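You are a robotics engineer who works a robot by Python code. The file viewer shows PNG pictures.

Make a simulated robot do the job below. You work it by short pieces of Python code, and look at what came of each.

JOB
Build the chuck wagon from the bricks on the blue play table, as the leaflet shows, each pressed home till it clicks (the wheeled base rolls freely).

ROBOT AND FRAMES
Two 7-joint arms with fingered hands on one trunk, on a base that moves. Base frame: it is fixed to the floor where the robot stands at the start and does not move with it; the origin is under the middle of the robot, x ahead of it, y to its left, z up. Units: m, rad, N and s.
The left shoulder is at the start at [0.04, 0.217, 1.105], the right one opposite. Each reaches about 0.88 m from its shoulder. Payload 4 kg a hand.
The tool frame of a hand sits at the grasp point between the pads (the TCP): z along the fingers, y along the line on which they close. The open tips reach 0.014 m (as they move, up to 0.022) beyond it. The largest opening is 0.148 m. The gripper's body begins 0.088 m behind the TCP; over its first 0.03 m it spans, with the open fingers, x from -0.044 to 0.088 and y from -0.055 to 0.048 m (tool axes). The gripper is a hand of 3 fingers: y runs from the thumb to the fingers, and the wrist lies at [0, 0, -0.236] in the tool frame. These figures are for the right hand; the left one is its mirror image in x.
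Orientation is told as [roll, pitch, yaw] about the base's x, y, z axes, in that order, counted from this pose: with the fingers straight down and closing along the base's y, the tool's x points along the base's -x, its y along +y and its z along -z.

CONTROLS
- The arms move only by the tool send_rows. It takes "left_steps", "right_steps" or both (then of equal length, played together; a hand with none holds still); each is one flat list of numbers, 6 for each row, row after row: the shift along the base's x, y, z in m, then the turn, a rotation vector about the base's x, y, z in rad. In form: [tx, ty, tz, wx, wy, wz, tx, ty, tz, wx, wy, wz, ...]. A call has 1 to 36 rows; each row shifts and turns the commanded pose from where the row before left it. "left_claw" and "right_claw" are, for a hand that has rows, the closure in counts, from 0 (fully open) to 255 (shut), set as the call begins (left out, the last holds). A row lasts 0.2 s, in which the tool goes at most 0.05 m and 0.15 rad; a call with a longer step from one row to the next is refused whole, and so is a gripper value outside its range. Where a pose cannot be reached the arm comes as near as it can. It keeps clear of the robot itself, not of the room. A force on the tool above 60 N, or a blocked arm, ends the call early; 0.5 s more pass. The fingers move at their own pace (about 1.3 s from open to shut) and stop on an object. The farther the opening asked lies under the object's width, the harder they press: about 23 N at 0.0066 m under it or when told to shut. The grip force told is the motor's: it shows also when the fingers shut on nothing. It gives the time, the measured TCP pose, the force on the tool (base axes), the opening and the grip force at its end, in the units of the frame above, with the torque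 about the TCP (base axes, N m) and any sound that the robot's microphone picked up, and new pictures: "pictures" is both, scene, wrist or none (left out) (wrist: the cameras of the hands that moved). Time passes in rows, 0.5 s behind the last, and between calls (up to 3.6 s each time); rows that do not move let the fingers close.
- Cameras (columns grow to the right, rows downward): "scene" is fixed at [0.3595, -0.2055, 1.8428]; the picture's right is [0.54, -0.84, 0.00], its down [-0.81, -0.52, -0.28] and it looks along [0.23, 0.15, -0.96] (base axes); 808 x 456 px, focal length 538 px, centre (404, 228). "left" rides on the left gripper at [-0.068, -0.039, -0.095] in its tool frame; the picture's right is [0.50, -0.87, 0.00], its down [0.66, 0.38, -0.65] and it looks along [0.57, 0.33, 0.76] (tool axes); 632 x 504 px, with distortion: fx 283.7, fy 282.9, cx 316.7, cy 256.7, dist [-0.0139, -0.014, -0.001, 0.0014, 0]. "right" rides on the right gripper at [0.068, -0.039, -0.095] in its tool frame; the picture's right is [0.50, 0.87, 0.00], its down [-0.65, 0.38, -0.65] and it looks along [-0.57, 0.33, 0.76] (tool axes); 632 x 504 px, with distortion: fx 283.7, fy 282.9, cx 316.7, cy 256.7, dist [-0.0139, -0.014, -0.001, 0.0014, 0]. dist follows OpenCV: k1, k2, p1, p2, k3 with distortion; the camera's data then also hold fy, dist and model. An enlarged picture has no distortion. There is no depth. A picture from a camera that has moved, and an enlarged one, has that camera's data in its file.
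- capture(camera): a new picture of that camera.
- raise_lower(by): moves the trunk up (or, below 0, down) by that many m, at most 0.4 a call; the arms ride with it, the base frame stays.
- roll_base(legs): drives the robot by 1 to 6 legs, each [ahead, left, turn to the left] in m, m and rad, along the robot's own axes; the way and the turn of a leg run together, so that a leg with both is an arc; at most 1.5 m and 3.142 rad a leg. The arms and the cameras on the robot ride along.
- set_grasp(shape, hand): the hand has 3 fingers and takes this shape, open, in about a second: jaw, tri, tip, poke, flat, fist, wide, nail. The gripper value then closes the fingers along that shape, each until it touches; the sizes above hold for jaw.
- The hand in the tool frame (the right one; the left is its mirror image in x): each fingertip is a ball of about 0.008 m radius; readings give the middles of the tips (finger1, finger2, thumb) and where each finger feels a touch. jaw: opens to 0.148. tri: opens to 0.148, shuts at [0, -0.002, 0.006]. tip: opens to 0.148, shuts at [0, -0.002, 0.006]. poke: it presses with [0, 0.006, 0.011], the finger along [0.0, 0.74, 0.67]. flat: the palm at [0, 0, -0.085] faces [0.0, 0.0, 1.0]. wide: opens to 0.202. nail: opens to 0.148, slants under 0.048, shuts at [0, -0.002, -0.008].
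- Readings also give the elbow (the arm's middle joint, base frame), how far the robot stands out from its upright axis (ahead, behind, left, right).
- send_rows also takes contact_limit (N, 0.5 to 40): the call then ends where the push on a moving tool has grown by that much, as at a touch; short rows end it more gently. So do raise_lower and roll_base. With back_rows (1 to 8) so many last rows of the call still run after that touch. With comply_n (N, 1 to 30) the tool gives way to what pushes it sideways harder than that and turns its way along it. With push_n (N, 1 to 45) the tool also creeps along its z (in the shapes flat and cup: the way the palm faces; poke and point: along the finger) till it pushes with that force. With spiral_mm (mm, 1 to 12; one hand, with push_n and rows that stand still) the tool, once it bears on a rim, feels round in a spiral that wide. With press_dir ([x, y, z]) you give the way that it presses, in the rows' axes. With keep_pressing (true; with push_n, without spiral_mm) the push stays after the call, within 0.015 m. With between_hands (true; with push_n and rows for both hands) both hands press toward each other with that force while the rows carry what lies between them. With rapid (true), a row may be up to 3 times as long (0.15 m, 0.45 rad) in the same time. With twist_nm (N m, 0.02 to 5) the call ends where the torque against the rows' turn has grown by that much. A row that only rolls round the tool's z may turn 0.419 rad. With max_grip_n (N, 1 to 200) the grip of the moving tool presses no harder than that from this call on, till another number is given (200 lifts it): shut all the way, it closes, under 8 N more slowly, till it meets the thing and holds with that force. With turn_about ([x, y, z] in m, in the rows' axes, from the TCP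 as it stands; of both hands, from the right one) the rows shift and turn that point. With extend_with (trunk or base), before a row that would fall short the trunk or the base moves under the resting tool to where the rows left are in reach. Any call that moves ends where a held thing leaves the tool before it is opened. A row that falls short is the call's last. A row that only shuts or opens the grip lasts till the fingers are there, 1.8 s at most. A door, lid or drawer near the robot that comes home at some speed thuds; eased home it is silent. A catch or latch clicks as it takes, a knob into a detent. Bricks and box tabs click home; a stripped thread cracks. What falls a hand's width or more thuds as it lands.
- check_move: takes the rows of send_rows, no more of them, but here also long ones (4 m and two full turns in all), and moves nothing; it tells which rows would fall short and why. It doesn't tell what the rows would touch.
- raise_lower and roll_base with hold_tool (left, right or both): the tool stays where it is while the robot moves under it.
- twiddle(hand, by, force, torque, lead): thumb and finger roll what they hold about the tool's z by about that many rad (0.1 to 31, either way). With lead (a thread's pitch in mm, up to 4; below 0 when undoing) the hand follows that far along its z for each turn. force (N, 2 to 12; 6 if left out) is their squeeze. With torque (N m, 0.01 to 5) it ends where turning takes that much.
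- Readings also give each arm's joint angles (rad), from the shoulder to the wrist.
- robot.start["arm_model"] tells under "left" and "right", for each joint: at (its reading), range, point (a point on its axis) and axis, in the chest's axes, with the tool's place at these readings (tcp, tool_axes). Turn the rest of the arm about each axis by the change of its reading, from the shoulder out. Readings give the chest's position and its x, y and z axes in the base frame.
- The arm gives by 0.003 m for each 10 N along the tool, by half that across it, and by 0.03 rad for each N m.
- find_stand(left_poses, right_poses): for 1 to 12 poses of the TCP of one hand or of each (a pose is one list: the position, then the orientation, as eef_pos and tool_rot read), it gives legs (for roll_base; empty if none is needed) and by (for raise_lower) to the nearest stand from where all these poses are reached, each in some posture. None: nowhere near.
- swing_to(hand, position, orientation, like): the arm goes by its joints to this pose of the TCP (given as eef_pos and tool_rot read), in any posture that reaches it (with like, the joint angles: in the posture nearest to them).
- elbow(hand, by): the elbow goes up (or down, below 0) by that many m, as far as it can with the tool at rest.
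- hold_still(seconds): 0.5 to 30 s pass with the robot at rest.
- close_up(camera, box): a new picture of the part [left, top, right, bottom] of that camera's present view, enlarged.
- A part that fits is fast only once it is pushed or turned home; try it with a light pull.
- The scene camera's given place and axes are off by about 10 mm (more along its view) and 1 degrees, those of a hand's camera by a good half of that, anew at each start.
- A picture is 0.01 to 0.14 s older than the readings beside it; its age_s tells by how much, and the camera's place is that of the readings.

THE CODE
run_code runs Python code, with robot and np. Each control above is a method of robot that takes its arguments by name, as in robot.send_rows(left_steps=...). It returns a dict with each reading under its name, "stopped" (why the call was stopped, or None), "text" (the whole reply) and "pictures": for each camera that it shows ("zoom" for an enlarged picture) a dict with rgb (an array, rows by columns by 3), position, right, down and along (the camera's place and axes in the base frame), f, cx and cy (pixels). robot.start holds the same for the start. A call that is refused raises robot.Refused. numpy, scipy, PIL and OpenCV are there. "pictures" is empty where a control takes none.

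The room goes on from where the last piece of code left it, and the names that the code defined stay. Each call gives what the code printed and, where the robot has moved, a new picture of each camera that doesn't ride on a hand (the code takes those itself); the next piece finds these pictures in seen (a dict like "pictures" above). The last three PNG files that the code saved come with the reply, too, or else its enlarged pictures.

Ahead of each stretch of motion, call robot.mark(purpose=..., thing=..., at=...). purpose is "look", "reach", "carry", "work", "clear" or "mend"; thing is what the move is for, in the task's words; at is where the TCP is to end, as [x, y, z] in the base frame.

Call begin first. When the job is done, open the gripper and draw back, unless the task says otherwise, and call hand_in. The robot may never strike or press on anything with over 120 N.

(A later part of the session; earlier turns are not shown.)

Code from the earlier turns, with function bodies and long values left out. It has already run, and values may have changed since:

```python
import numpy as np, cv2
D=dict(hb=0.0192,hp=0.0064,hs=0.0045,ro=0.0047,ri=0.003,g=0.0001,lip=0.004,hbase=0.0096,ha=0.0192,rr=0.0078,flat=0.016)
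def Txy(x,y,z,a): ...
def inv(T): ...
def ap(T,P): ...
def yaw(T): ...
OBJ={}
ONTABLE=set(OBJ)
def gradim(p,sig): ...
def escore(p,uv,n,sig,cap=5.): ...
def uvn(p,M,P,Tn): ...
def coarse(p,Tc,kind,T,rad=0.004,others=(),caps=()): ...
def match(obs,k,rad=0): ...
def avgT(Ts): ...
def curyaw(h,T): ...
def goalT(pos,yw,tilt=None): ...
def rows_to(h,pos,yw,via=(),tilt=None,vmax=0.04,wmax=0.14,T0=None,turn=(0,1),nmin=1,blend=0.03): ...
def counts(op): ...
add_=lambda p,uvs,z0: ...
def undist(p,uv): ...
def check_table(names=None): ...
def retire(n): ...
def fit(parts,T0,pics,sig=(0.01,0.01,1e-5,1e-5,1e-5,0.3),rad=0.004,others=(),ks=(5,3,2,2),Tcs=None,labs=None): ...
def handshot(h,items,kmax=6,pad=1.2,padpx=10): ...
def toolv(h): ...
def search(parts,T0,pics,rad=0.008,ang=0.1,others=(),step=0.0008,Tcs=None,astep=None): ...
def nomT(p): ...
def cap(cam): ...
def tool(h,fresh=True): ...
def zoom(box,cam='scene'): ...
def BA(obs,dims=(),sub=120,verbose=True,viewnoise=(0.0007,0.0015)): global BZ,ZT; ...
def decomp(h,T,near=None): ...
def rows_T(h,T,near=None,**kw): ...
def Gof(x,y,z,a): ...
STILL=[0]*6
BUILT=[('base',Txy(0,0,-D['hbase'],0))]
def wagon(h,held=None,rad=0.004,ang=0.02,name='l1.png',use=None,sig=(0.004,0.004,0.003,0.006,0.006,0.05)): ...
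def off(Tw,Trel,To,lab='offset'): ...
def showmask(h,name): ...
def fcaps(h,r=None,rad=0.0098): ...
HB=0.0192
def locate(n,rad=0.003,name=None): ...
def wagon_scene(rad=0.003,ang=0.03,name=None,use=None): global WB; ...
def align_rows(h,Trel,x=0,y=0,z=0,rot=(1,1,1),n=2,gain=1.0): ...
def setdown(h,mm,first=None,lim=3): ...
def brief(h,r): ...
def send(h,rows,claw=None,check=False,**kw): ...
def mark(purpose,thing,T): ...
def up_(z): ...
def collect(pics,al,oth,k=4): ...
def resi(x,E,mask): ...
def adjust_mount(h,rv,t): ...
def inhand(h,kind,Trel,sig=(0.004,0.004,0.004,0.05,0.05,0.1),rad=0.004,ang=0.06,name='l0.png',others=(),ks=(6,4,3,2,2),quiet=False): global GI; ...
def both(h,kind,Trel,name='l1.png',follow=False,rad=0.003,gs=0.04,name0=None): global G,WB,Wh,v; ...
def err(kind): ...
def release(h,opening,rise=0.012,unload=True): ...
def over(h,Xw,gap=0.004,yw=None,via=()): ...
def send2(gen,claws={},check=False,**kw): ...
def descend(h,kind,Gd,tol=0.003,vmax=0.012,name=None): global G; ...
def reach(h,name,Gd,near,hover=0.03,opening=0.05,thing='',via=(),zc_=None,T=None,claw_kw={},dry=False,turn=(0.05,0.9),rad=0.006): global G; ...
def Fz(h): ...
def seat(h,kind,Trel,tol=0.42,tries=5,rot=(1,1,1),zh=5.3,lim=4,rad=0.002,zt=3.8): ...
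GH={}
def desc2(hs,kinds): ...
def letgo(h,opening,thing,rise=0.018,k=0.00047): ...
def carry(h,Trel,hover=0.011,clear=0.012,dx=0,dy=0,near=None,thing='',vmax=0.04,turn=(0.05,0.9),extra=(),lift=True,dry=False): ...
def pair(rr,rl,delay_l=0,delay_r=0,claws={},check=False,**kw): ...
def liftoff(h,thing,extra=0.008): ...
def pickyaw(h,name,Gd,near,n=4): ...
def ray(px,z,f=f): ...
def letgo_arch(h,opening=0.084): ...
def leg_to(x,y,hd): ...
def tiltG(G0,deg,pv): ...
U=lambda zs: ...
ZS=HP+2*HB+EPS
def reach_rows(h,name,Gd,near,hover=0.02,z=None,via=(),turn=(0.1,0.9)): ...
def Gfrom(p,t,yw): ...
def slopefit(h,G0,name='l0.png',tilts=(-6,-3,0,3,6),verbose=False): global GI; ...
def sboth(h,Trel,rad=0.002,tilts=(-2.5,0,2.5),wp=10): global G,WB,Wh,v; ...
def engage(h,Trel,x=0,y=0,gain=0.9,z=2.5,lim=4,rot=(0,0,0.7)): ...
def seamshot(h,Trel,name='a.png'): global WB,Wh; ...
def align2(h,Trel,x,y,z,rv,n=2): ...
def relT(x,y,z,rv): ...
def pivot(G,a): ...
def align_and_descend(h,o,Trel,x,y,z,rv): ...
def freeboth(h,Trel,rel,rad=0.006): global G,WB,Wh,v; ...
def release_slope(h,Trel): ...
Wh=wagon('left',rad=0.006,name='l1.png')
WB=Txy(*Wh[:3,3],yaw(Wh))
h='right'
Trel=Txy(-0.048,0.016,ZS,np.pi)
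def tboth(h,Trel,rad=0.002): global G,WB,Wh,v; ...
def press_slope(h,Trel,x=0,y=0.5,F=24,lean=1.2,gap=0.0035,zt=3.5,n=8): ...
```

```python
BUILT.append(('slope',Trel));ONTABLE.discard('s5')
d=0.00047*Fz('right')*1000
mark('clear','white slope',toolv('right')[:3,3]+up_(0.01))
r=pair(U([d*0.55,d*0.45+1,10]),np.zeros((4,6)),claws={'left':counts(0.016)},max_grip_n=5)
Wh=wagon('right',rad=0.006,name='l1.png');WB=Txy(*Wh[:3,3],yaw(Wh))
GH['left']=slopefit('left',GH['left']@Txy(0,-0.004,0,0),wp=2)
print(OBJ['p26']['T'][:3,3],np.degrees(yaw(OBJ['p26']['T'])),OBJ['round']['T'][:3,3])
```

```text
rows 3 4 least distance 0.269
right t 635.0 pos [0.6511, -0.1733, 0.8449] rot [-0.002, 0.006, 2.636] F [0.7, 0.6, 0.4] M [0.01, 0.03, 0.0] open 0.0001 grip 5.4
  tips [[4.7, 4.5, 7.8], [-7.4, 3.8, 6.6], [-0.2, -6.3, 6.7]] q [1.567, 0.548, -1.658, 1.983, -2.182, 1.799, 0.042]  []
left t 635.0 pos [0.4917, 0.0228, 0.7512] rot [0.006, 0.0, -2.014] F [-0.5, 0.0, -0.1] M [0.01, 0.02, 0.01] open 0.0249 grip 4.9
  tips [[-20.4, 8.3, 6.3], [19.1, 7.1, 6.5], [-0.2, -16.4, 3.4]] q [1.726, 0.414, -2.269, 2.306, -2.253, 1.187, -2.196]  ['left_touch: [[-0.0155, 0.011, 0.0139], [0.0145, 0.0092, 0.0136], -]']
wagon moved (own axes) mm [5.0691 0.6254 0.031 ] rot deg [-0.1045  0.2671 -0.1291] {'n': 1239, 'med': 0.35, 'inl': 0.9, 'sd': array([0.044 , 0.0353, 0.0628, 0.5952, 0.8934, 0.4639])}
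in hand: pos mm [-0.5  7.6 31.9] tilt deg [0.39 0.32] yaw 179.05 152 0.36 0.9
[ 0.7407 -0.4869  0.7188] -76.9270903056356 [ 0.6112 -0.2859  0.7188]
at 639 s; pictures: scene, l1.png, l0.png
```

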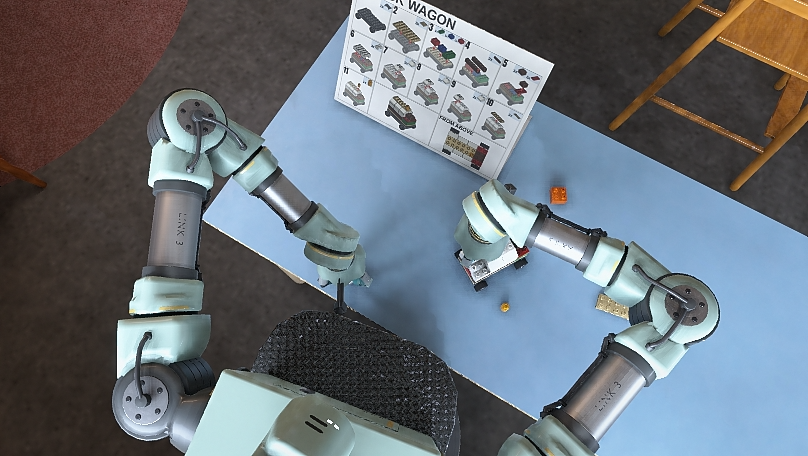

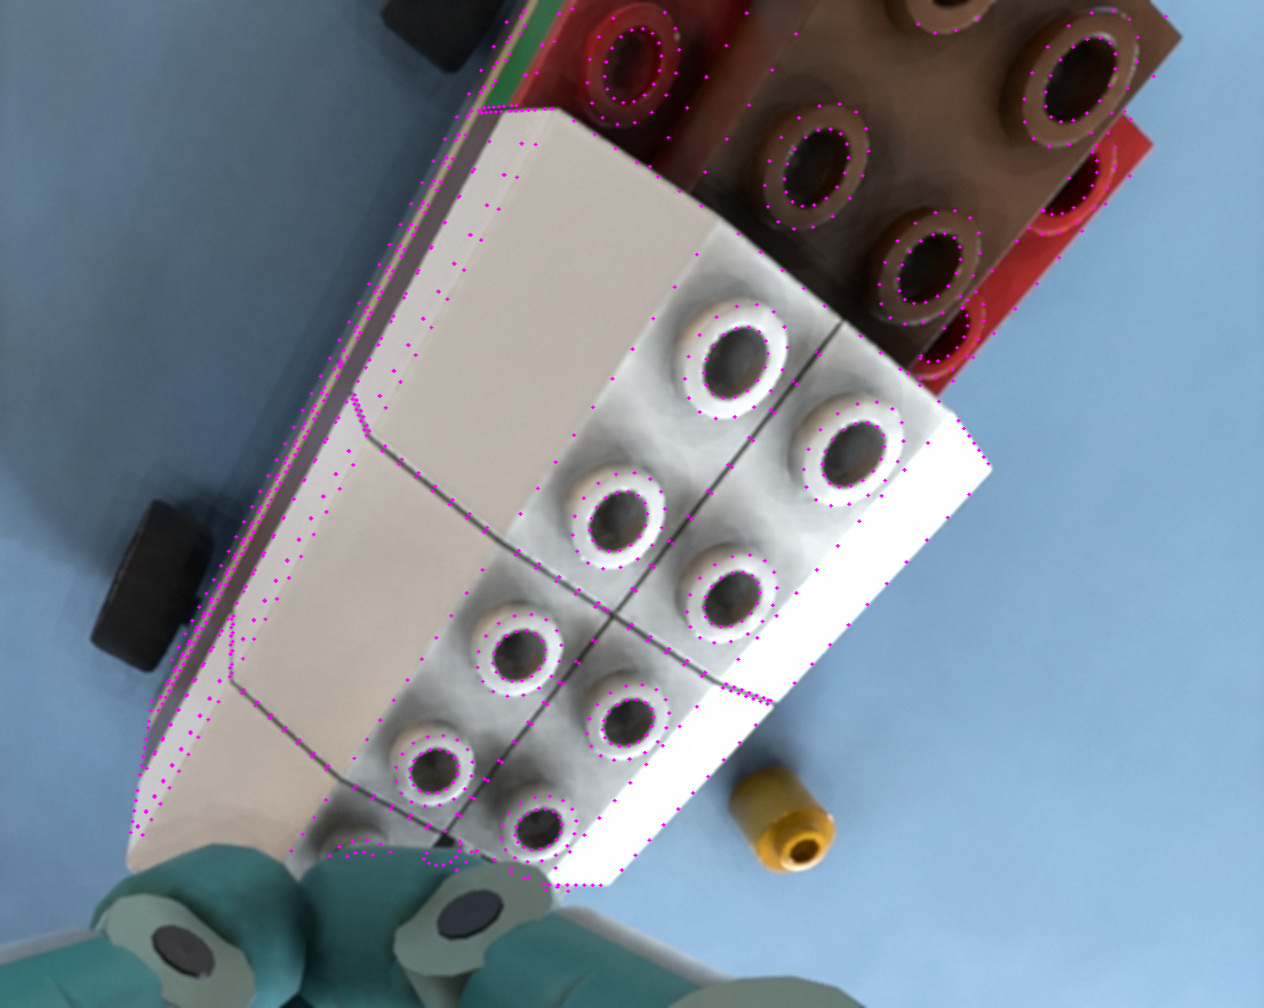

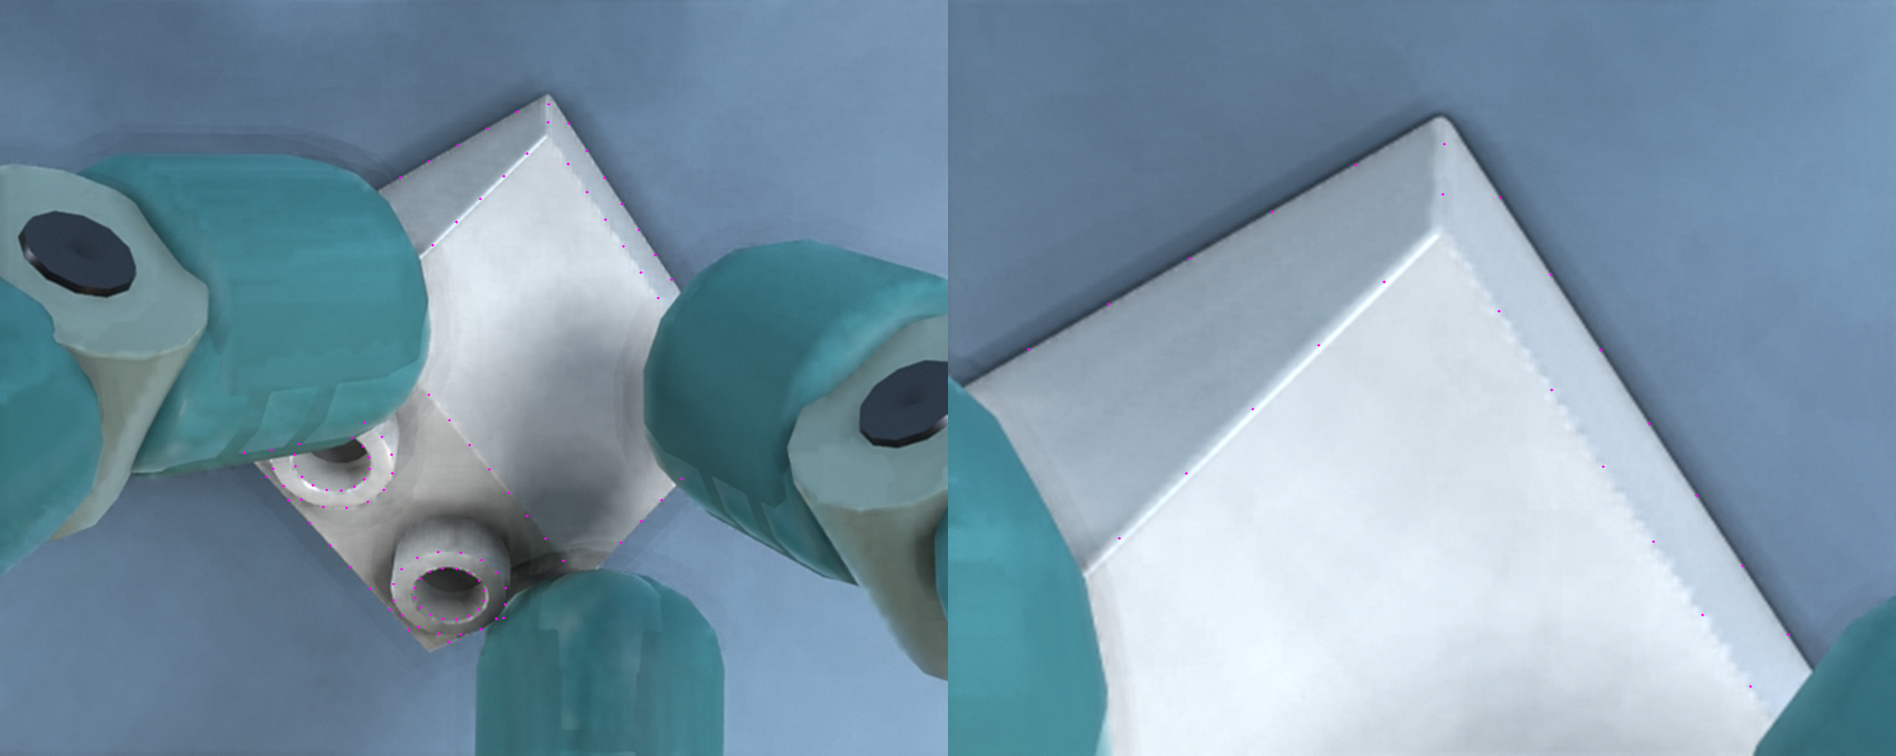

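```python
GP=Gof(0.2,33,16.6,0)
rr,Tgr=reach_rows('right','p26',GP,103,hover=0.022)
h='left';G=pivot(GH[h],4.5);Trel=Txy(-0.048,-0.016,ZS,0)
rl=carry(h,Trel@relT(0,0,0,[0,-4,0]),hover=0.013,dx=-0.004,dy=-0.004,near=np.radians(-28),dry=True,turn=(0.1,0.95))
pair(rr,rl,delay_l=1,check=True)
mark('carry','white slope',WB@Trel@inv(G))
r=pair(rr,rl,delay_l=1,claws={'right':counts(0.120)})
sboth(h,Trel,rad=0.005,tilts=(-5,-2.5,0,2.5,5))
GH['right']=inhand('right','p26',inv(toolv('right'))@OBJ['p26']['T'],rad=0.006,ang=0.06,name='a.png')
```

```text
right goal [ 0.7728 -0.4792  0.7574] 103.07290969436441 11
goal (array([ 0.6228, -0.2059,  0.842 ]), np.float64(-0.5089790659043276), array([-0.094 , -0.0211, -0.0023])) 16
rows 11 17 least distance 0.292
rows 11 17 least distance 0.292
right t 646.1 pos [0.772, -0.4797, 0.7575] rot [0.004, -0.005, 1.803] F [0.1, 0.1, 0.4] M [0.02, 0.0, 0.01] open 0.1182 grip 0.0
  tips [[59.9, 34.6, 5.9], [-58.8, 33.8, 6.8], [0.0, -67.9, 6.0]] q [1.361, 1.093, -1.634, 1.531, -2.119, 1.567, -0.01]  []
left t 646.1 pos [0.6243, -0.2081, 0.8425] rot [-0.074, -0.064, -0.507] F [0.0, -0.1, 0.4] M [-0.03, -0.01, 0.02] open 0.0248 grip 5.1
  tips [[-20.4, 8.3, 6.3], [19.3, 7.9, 5.0], [-0.2, -16.4, 3.4]] q [1.7, -0.082, -1.827, 1.623, -1.873, 1.422, -1.044]  ['left_touch: [[-0.0163, 0.0116, 0.0152], [0.0147, 0.0102, 0.0147], -]']
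in hand: pos mm [-0.4  9.6 32.3] tilt deg [-0.1  -6.35] yaw 178.89 139 0.37 0.82
wagon moved (own axes) mm [-0.6339 -0.2152 -0.2722] rot deg [-0.0707  0.2139  0.1443] {'n': 1317, 'med': 0.29, 'inl': 0.93, 'sd': array([0.0558, 0.0359, 0.0779, 0.8808, 0.8975, 0.5754])}
offset mm [-3.05 -4.31 12.54] deg [ 2.16 -3.85  0.12]
in hand: pos mm [-0.7 31.  37.4] tilt deg [-0.15  0.12] yaw 0.29 693 0.21 0.98
at 651 s; pictures: scene, l0.png, l1.png, a.png
```

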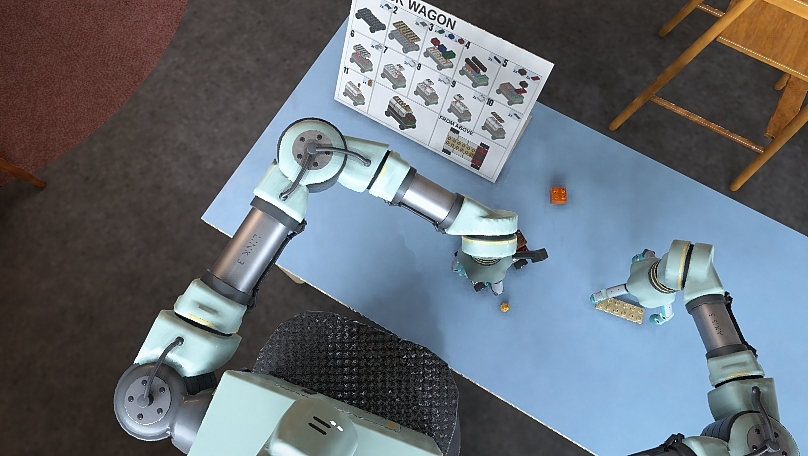

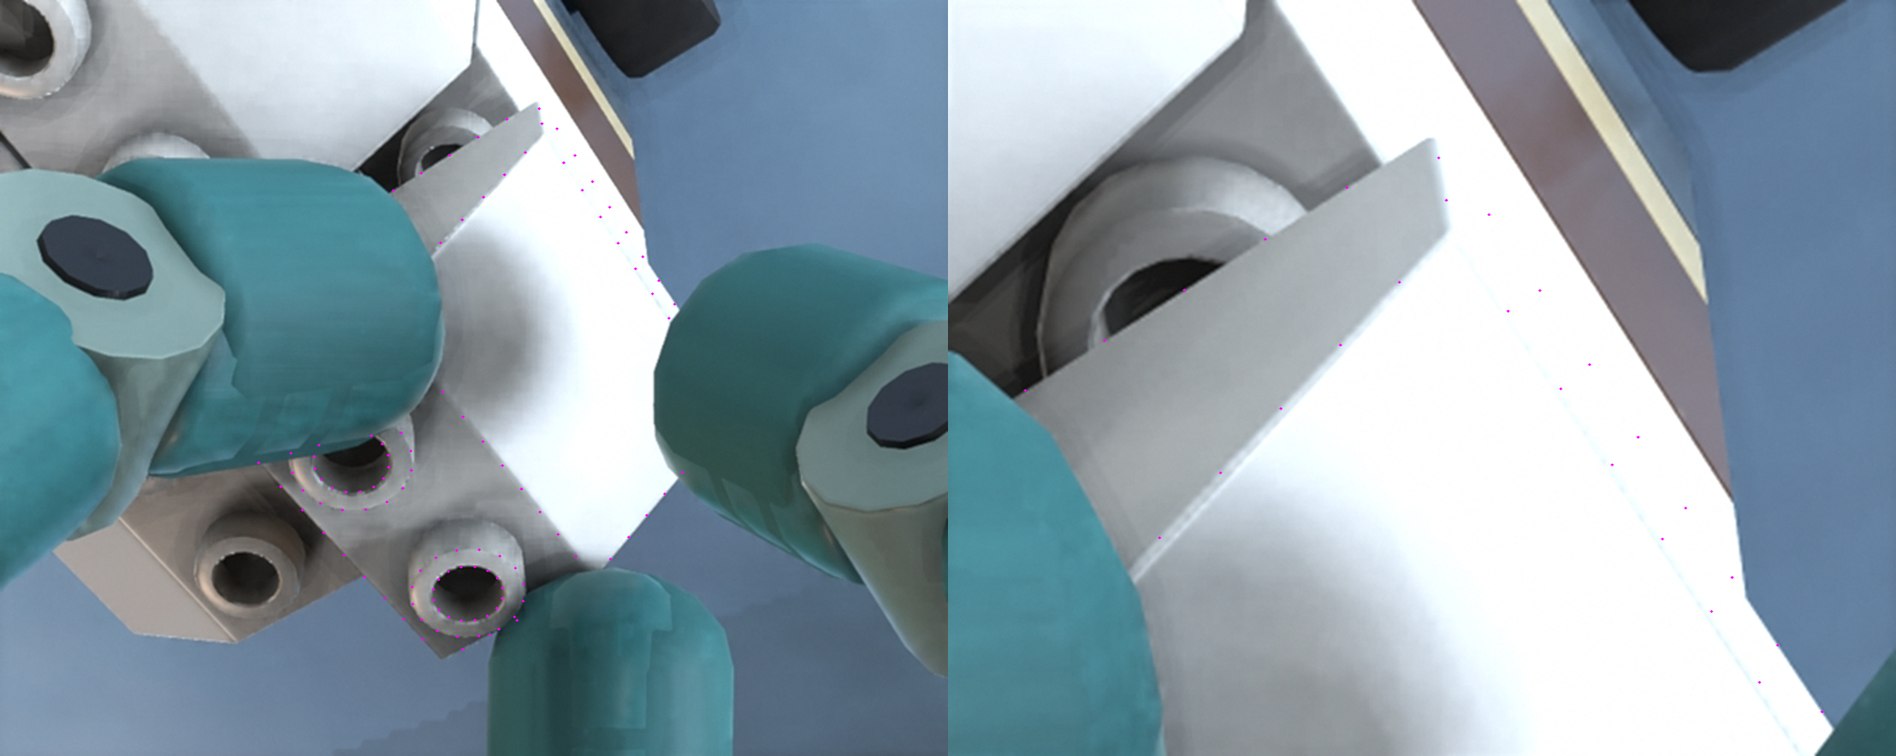

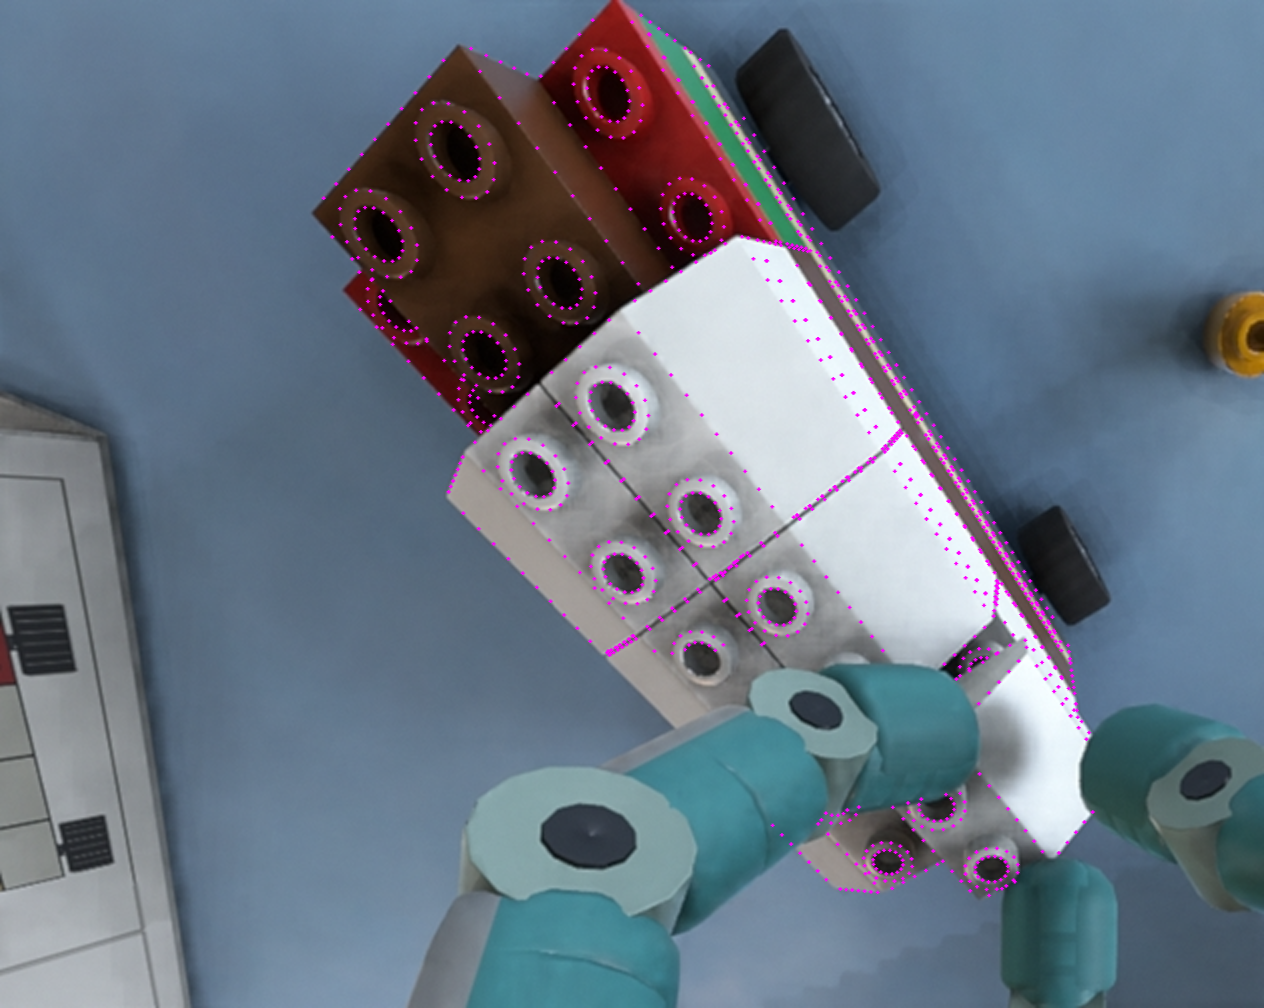

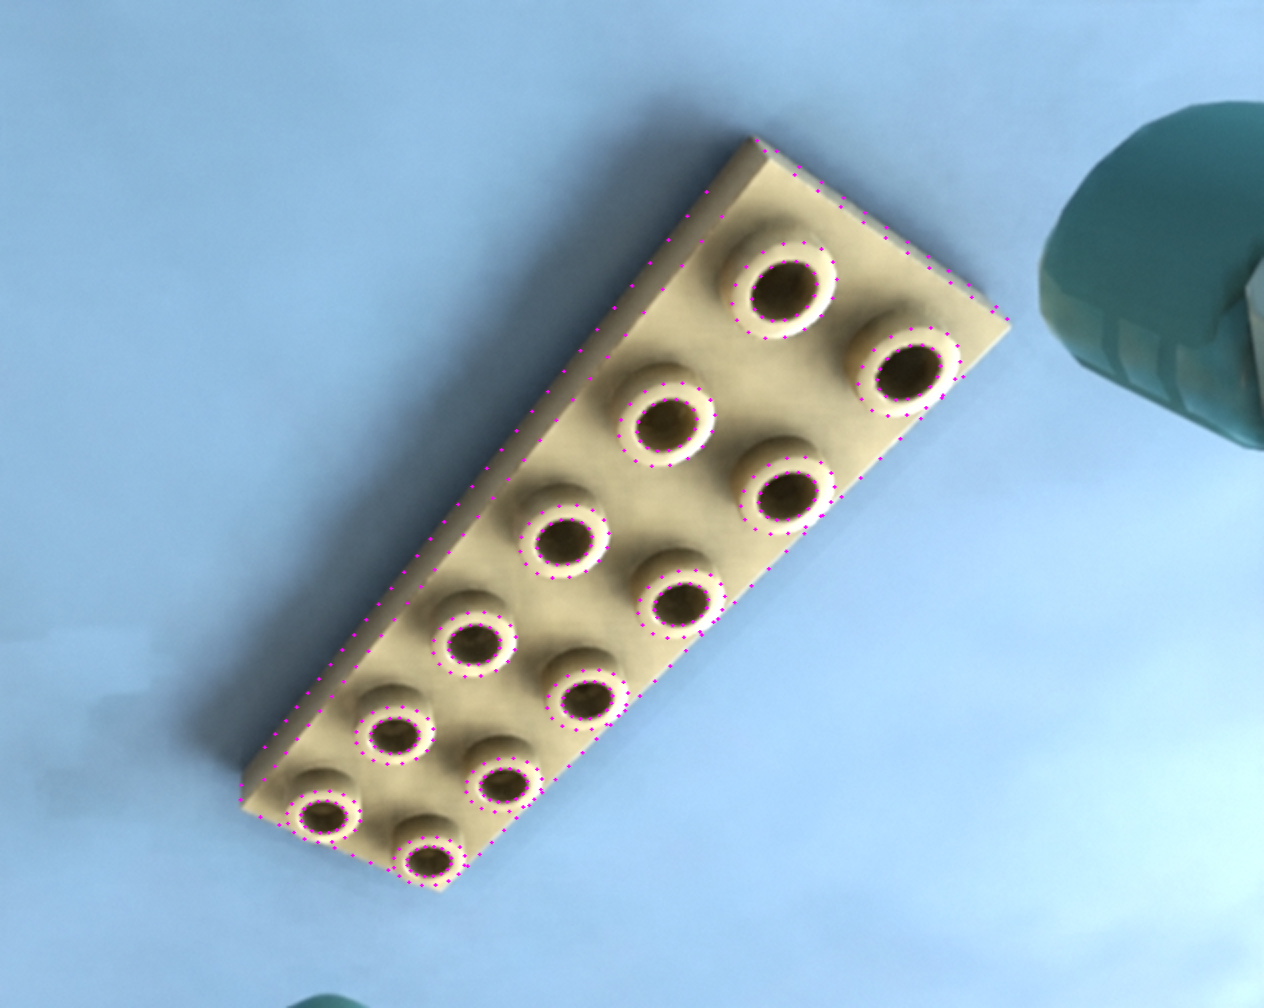

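```python
Tp=toolv('right')@GH['right'];Tp=Txy(*Tp[:3,3],yaw(Tp))
ro=rows_T('right',Tp@inv(GP),vmax=0.008)
rh=np.array(align2(h,Trel,-0.3,-0.3,5.9,[0.3,-4.2,0],n=max(3,len(ro))))
mark('carry','white slope',Wh@Trel@inv(G))
r=pair(ro,rh)
GH['right']=inhand('right','p26',inv(toolv('right'))@Tp,name='a.png')
tboth(h,Trel)
```

```text
rows 4 4 least distance 0.323
right t 654.8 pos [0.7742, -0.4774, 0.7378] rot [-0.005, -0.003, 1.803] F [0.8, 0.3, 0.3] M [0.04, 0.01, 0.01] open 0.1182 grip 0.1
  tips [[59.9, 34.6, 5.9], [-58.8, 33.8, 6.8], [0.0, -67.9, 6.0]] q [1.314, 1.075, -1.628, 1.51, -2.126, 1.513, 0.016]  []
left t 654.8 pos [0.6279, -0.2034, 0.8356] rot [-0.103, -0.069, -0.505] F [0.3, 0.4, -1.6] M [0.02, -0.02, -0.01] open 0.0248 grip 4.2
  tips [[-20.4, 8.3, 6.3], [19.3, 7.9, 5.0], [-0.2, -16.4, 3.4]] q [1.676, -0.058, -1.824, 1.616, -1.868, 1.398, -1.065]  ['left_touch: [[-0.0157, 0.0118, 0.0151], [0.0151, 0.0095, 0.0149], -]']
in hand: pos mm [ 0.8 34.1 16.8] tilt deg [ 0.13 -0.34] yaw 0.28 687 0.24 0.96
in hand: pos mm [-0.4  9.6 32.3] tilt deg [-0.15 -6.25] yaw 178.98 125 0.32 0.86
wagon moved (own axes) mm [-0.3608  1.2448  0.1915] rot deg [0.0031 0.1672 0.0173] {'n': 1264, 'med': 0.32, 'inl': 0.92, 'sd': array([0.0541, 0.0373, 0.0748, 0.8685, 0.8789, 0.5436])}
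offset mm [-0.78  0.    6.16] deg [ 0.28 -4.04  0.12]
at 658 s; pictures: scene, a.png, l0.png, l1.png
```

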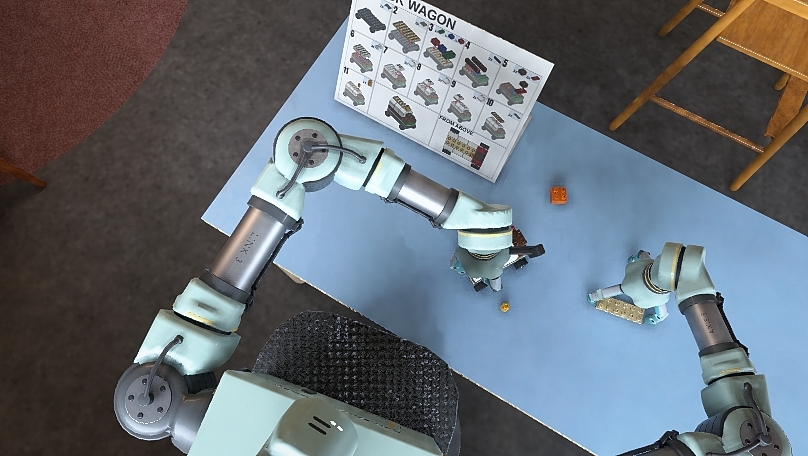

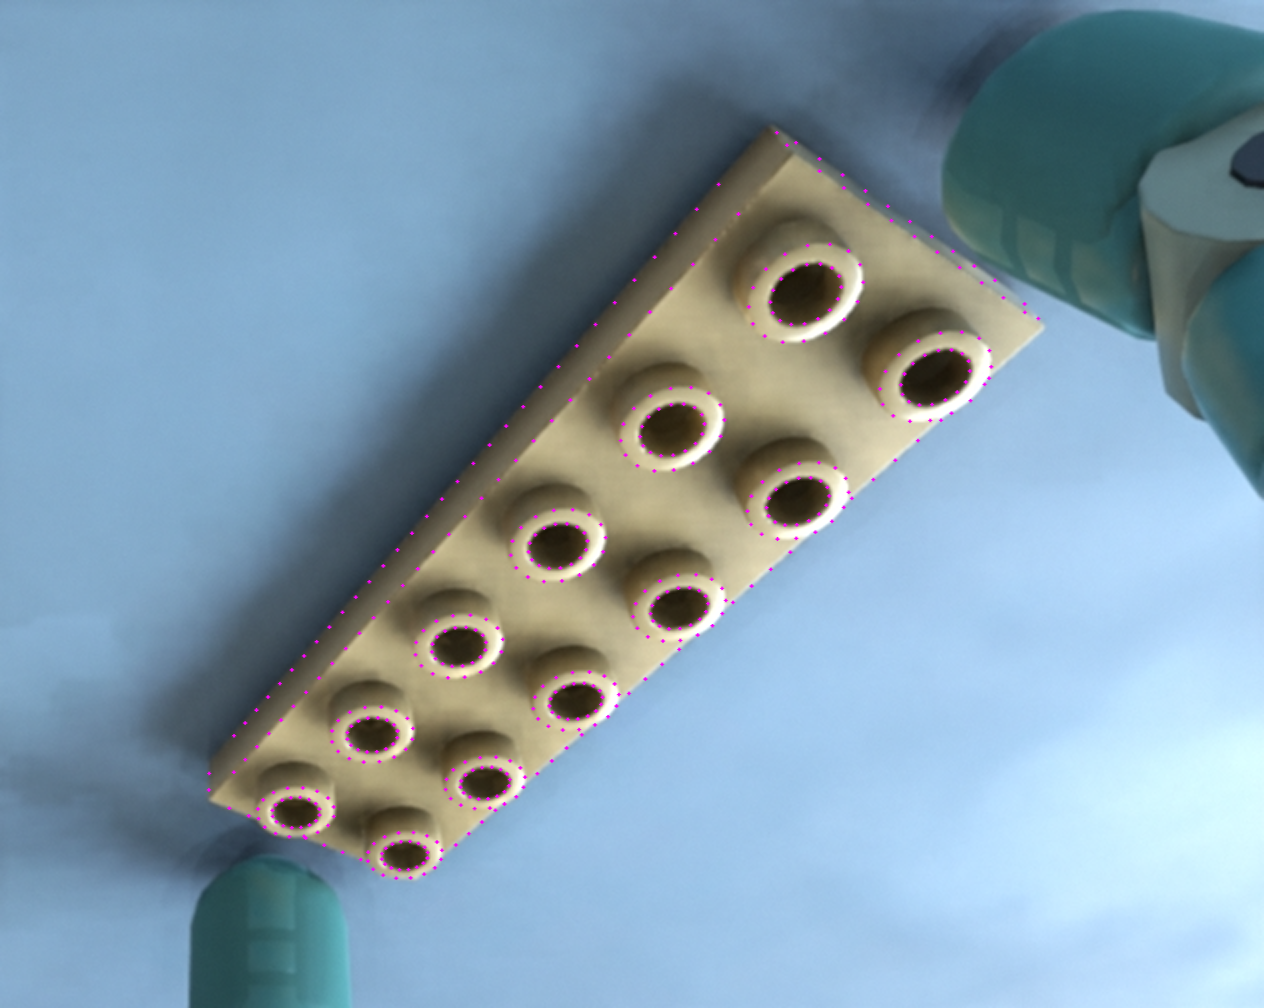

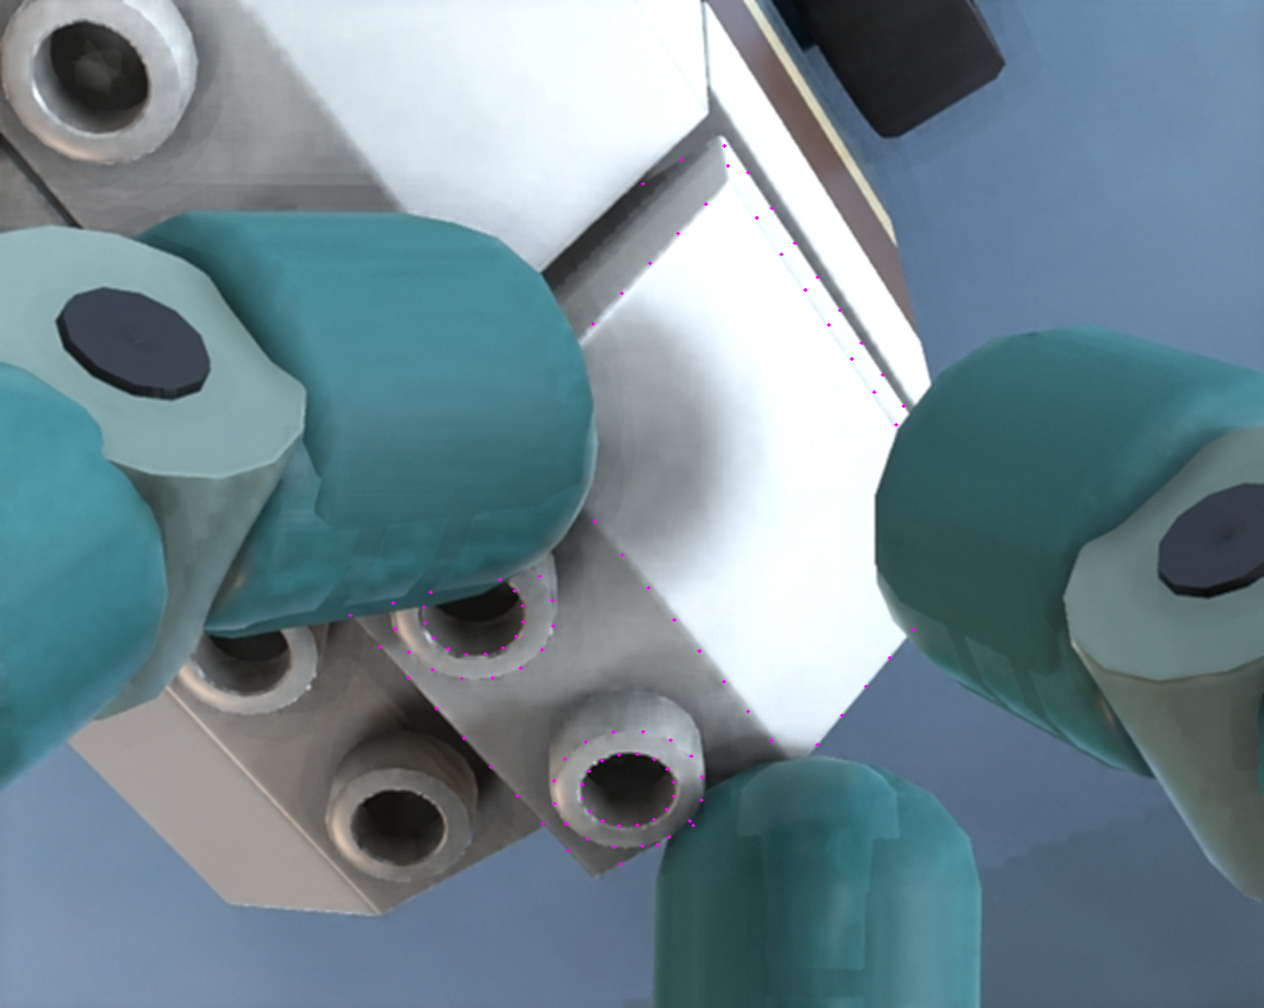

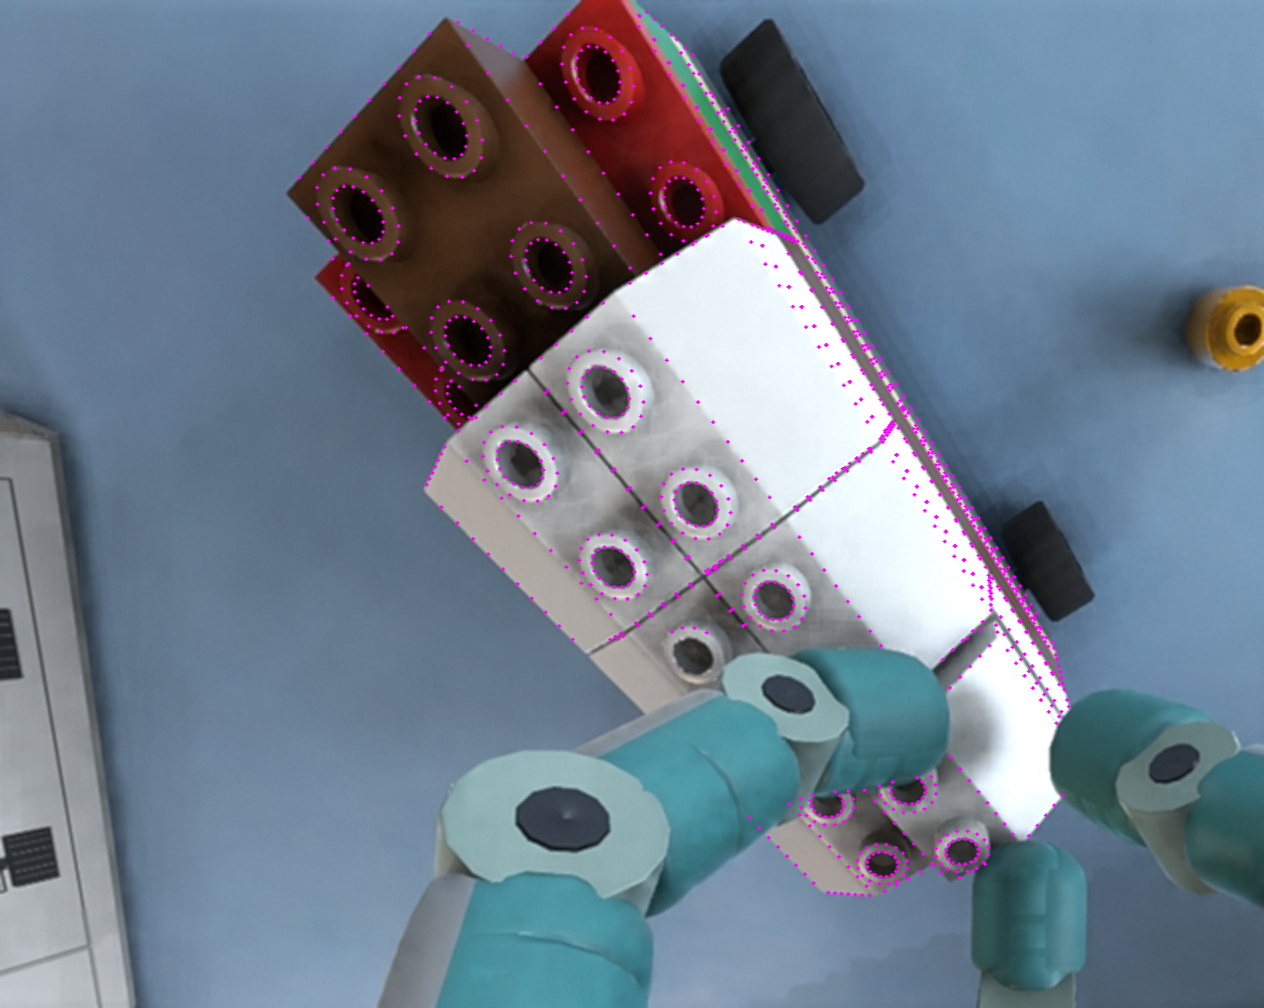

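```python
r=engage(h,Trel,0.05,0,z=2.8,rot=(0,0,0),gain=0.95)
tboth(h,Trel)
```

```text
left t 661.2 pos [0.6272, -0.2036, 0.8332] rot [-0.103, -0.069, -0.505] F [0.5, 1.0, 2.6] M [0.06, -0.02, -0.01] open 0.0248 grip 4.9
  tips [[-20.4, 8.3, 6.3], [18.3, 8.3, 5.6], [-0.2, -16.4, 3.4]] q [1.672, -0.061, -1.827, 1.613, -1.871, 1.396, -1.063]  ['left_touch: [[-0.0157, 0.0109, 0.0153], [0.0154, 0.0115, 0.0151], -]']
in hand: pos mm [-0.7  9.8 32. ] tilt deg [-0.07 -7.36] yaw 179.12 126 0.48 0.78
wagon moved (own axes) mm [-1.0586 -0.4361 -0.7032] rot deg [-0.0835  0.2264  0.0034] {'n': 1250, 'med': 0.3, 'inl': 0.92, 'sd': array([0.0543, 0.0372, 0.0738, 0.874 , 0.8851, 0.5563])}
offset mm [ 0.33 -0.45  4.09] deg [ 1.47 -4.13 -0.  ]
at 663 s; pictures: scene, l0.png, l1.png
```

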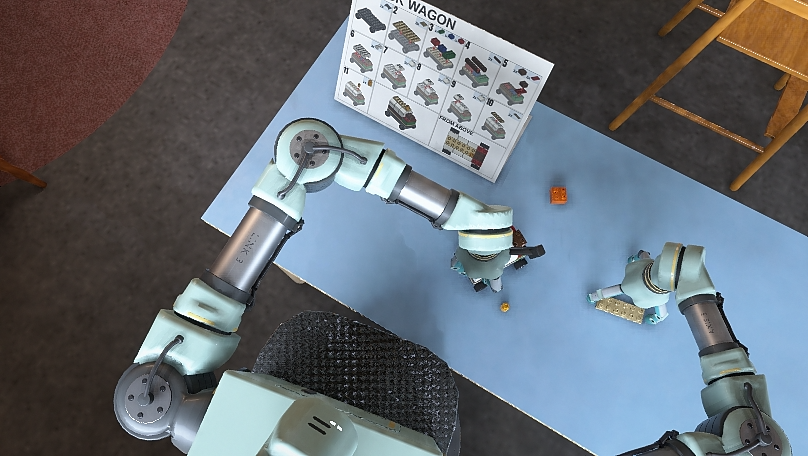

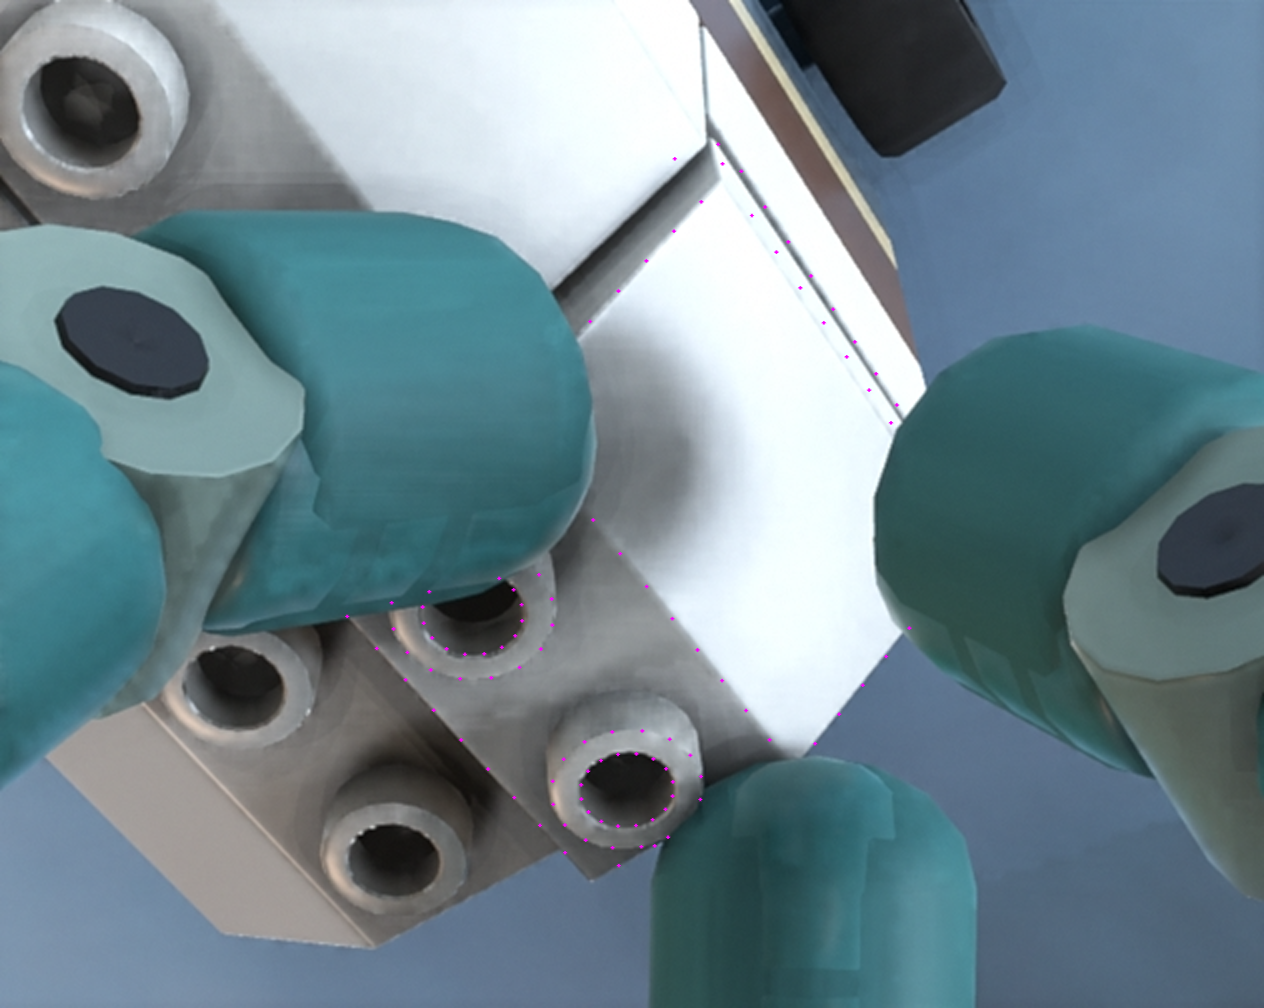

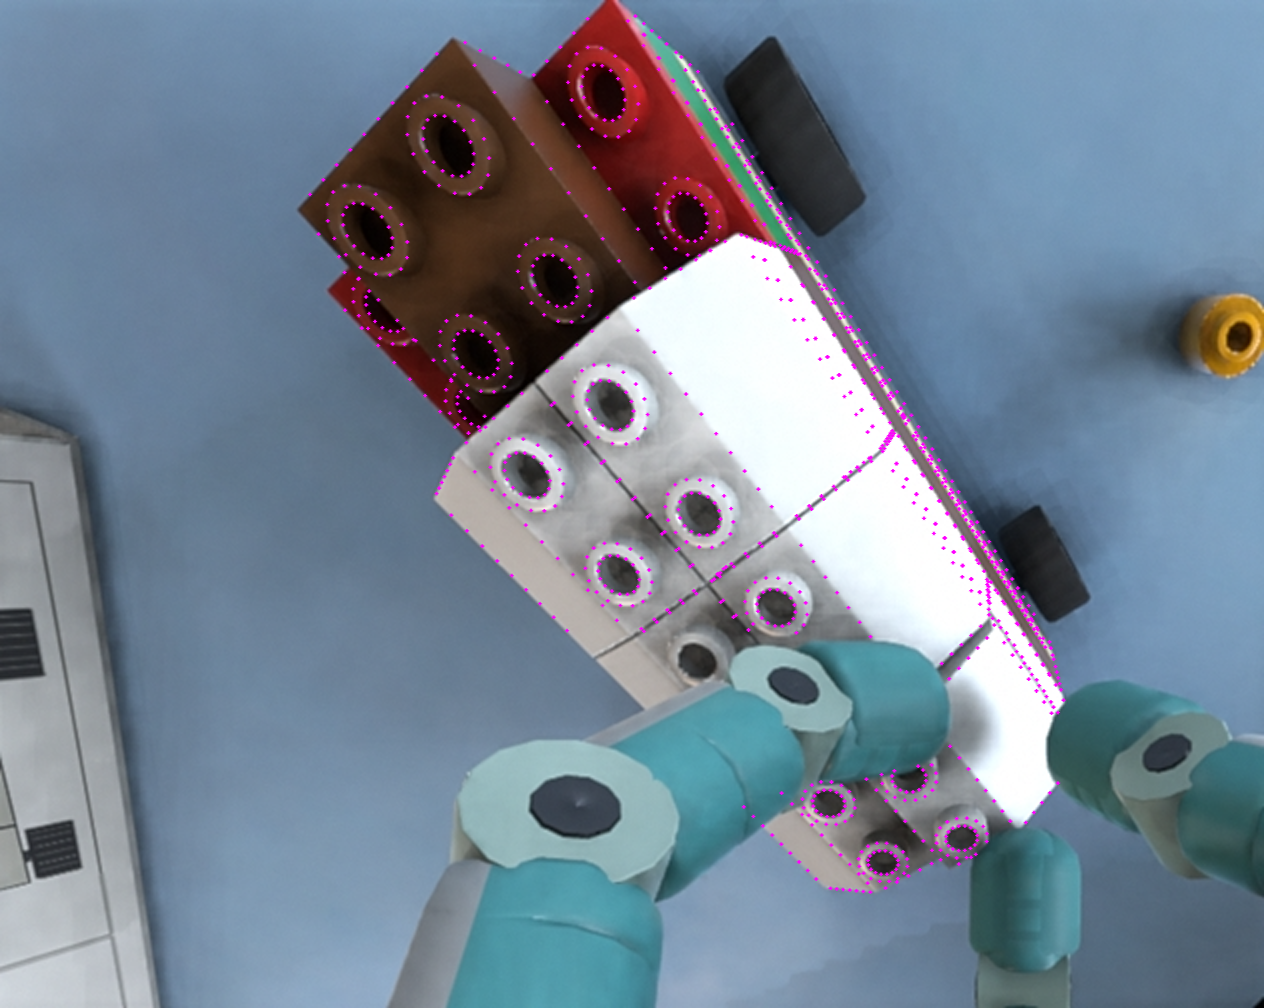

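```python
G=slopefit(h,pivot(Gfrom((-0.4,9.6,32.3),(-0.15,-6.25),178.98),2.0),tilts=(-1,0,1,2),verbose=True,wp=10)
v=off(Wh,Trel,toolv(h)@G)
```

```text
-1 [-1.24  9.82 31.5 ] [ 0.42 -8.24] 179.57 137 0.4 0.84
0 [-0.46 10.44 32.36] [-0.26 -8.6 ] 179.14 144 0.38 0.85
1 [-0.46 10.44 32.37] [-0.26 -8.6 ] 179.13 144 0.36 0.88
2 [-0.44 10.45 32.38] [-0.27 -8.59] 179.13 145 0.38 0.85
in hand: pos mm [-0.5 10.4 32.4] tilt deg [-0.26 -8.6 ] yaw 179.13 144 0.36 0.88
offset mm [0.12 0.12 3.67] deg [ 2.73 -3.96  0.02]
at 665 s; pictures: l0.png
```

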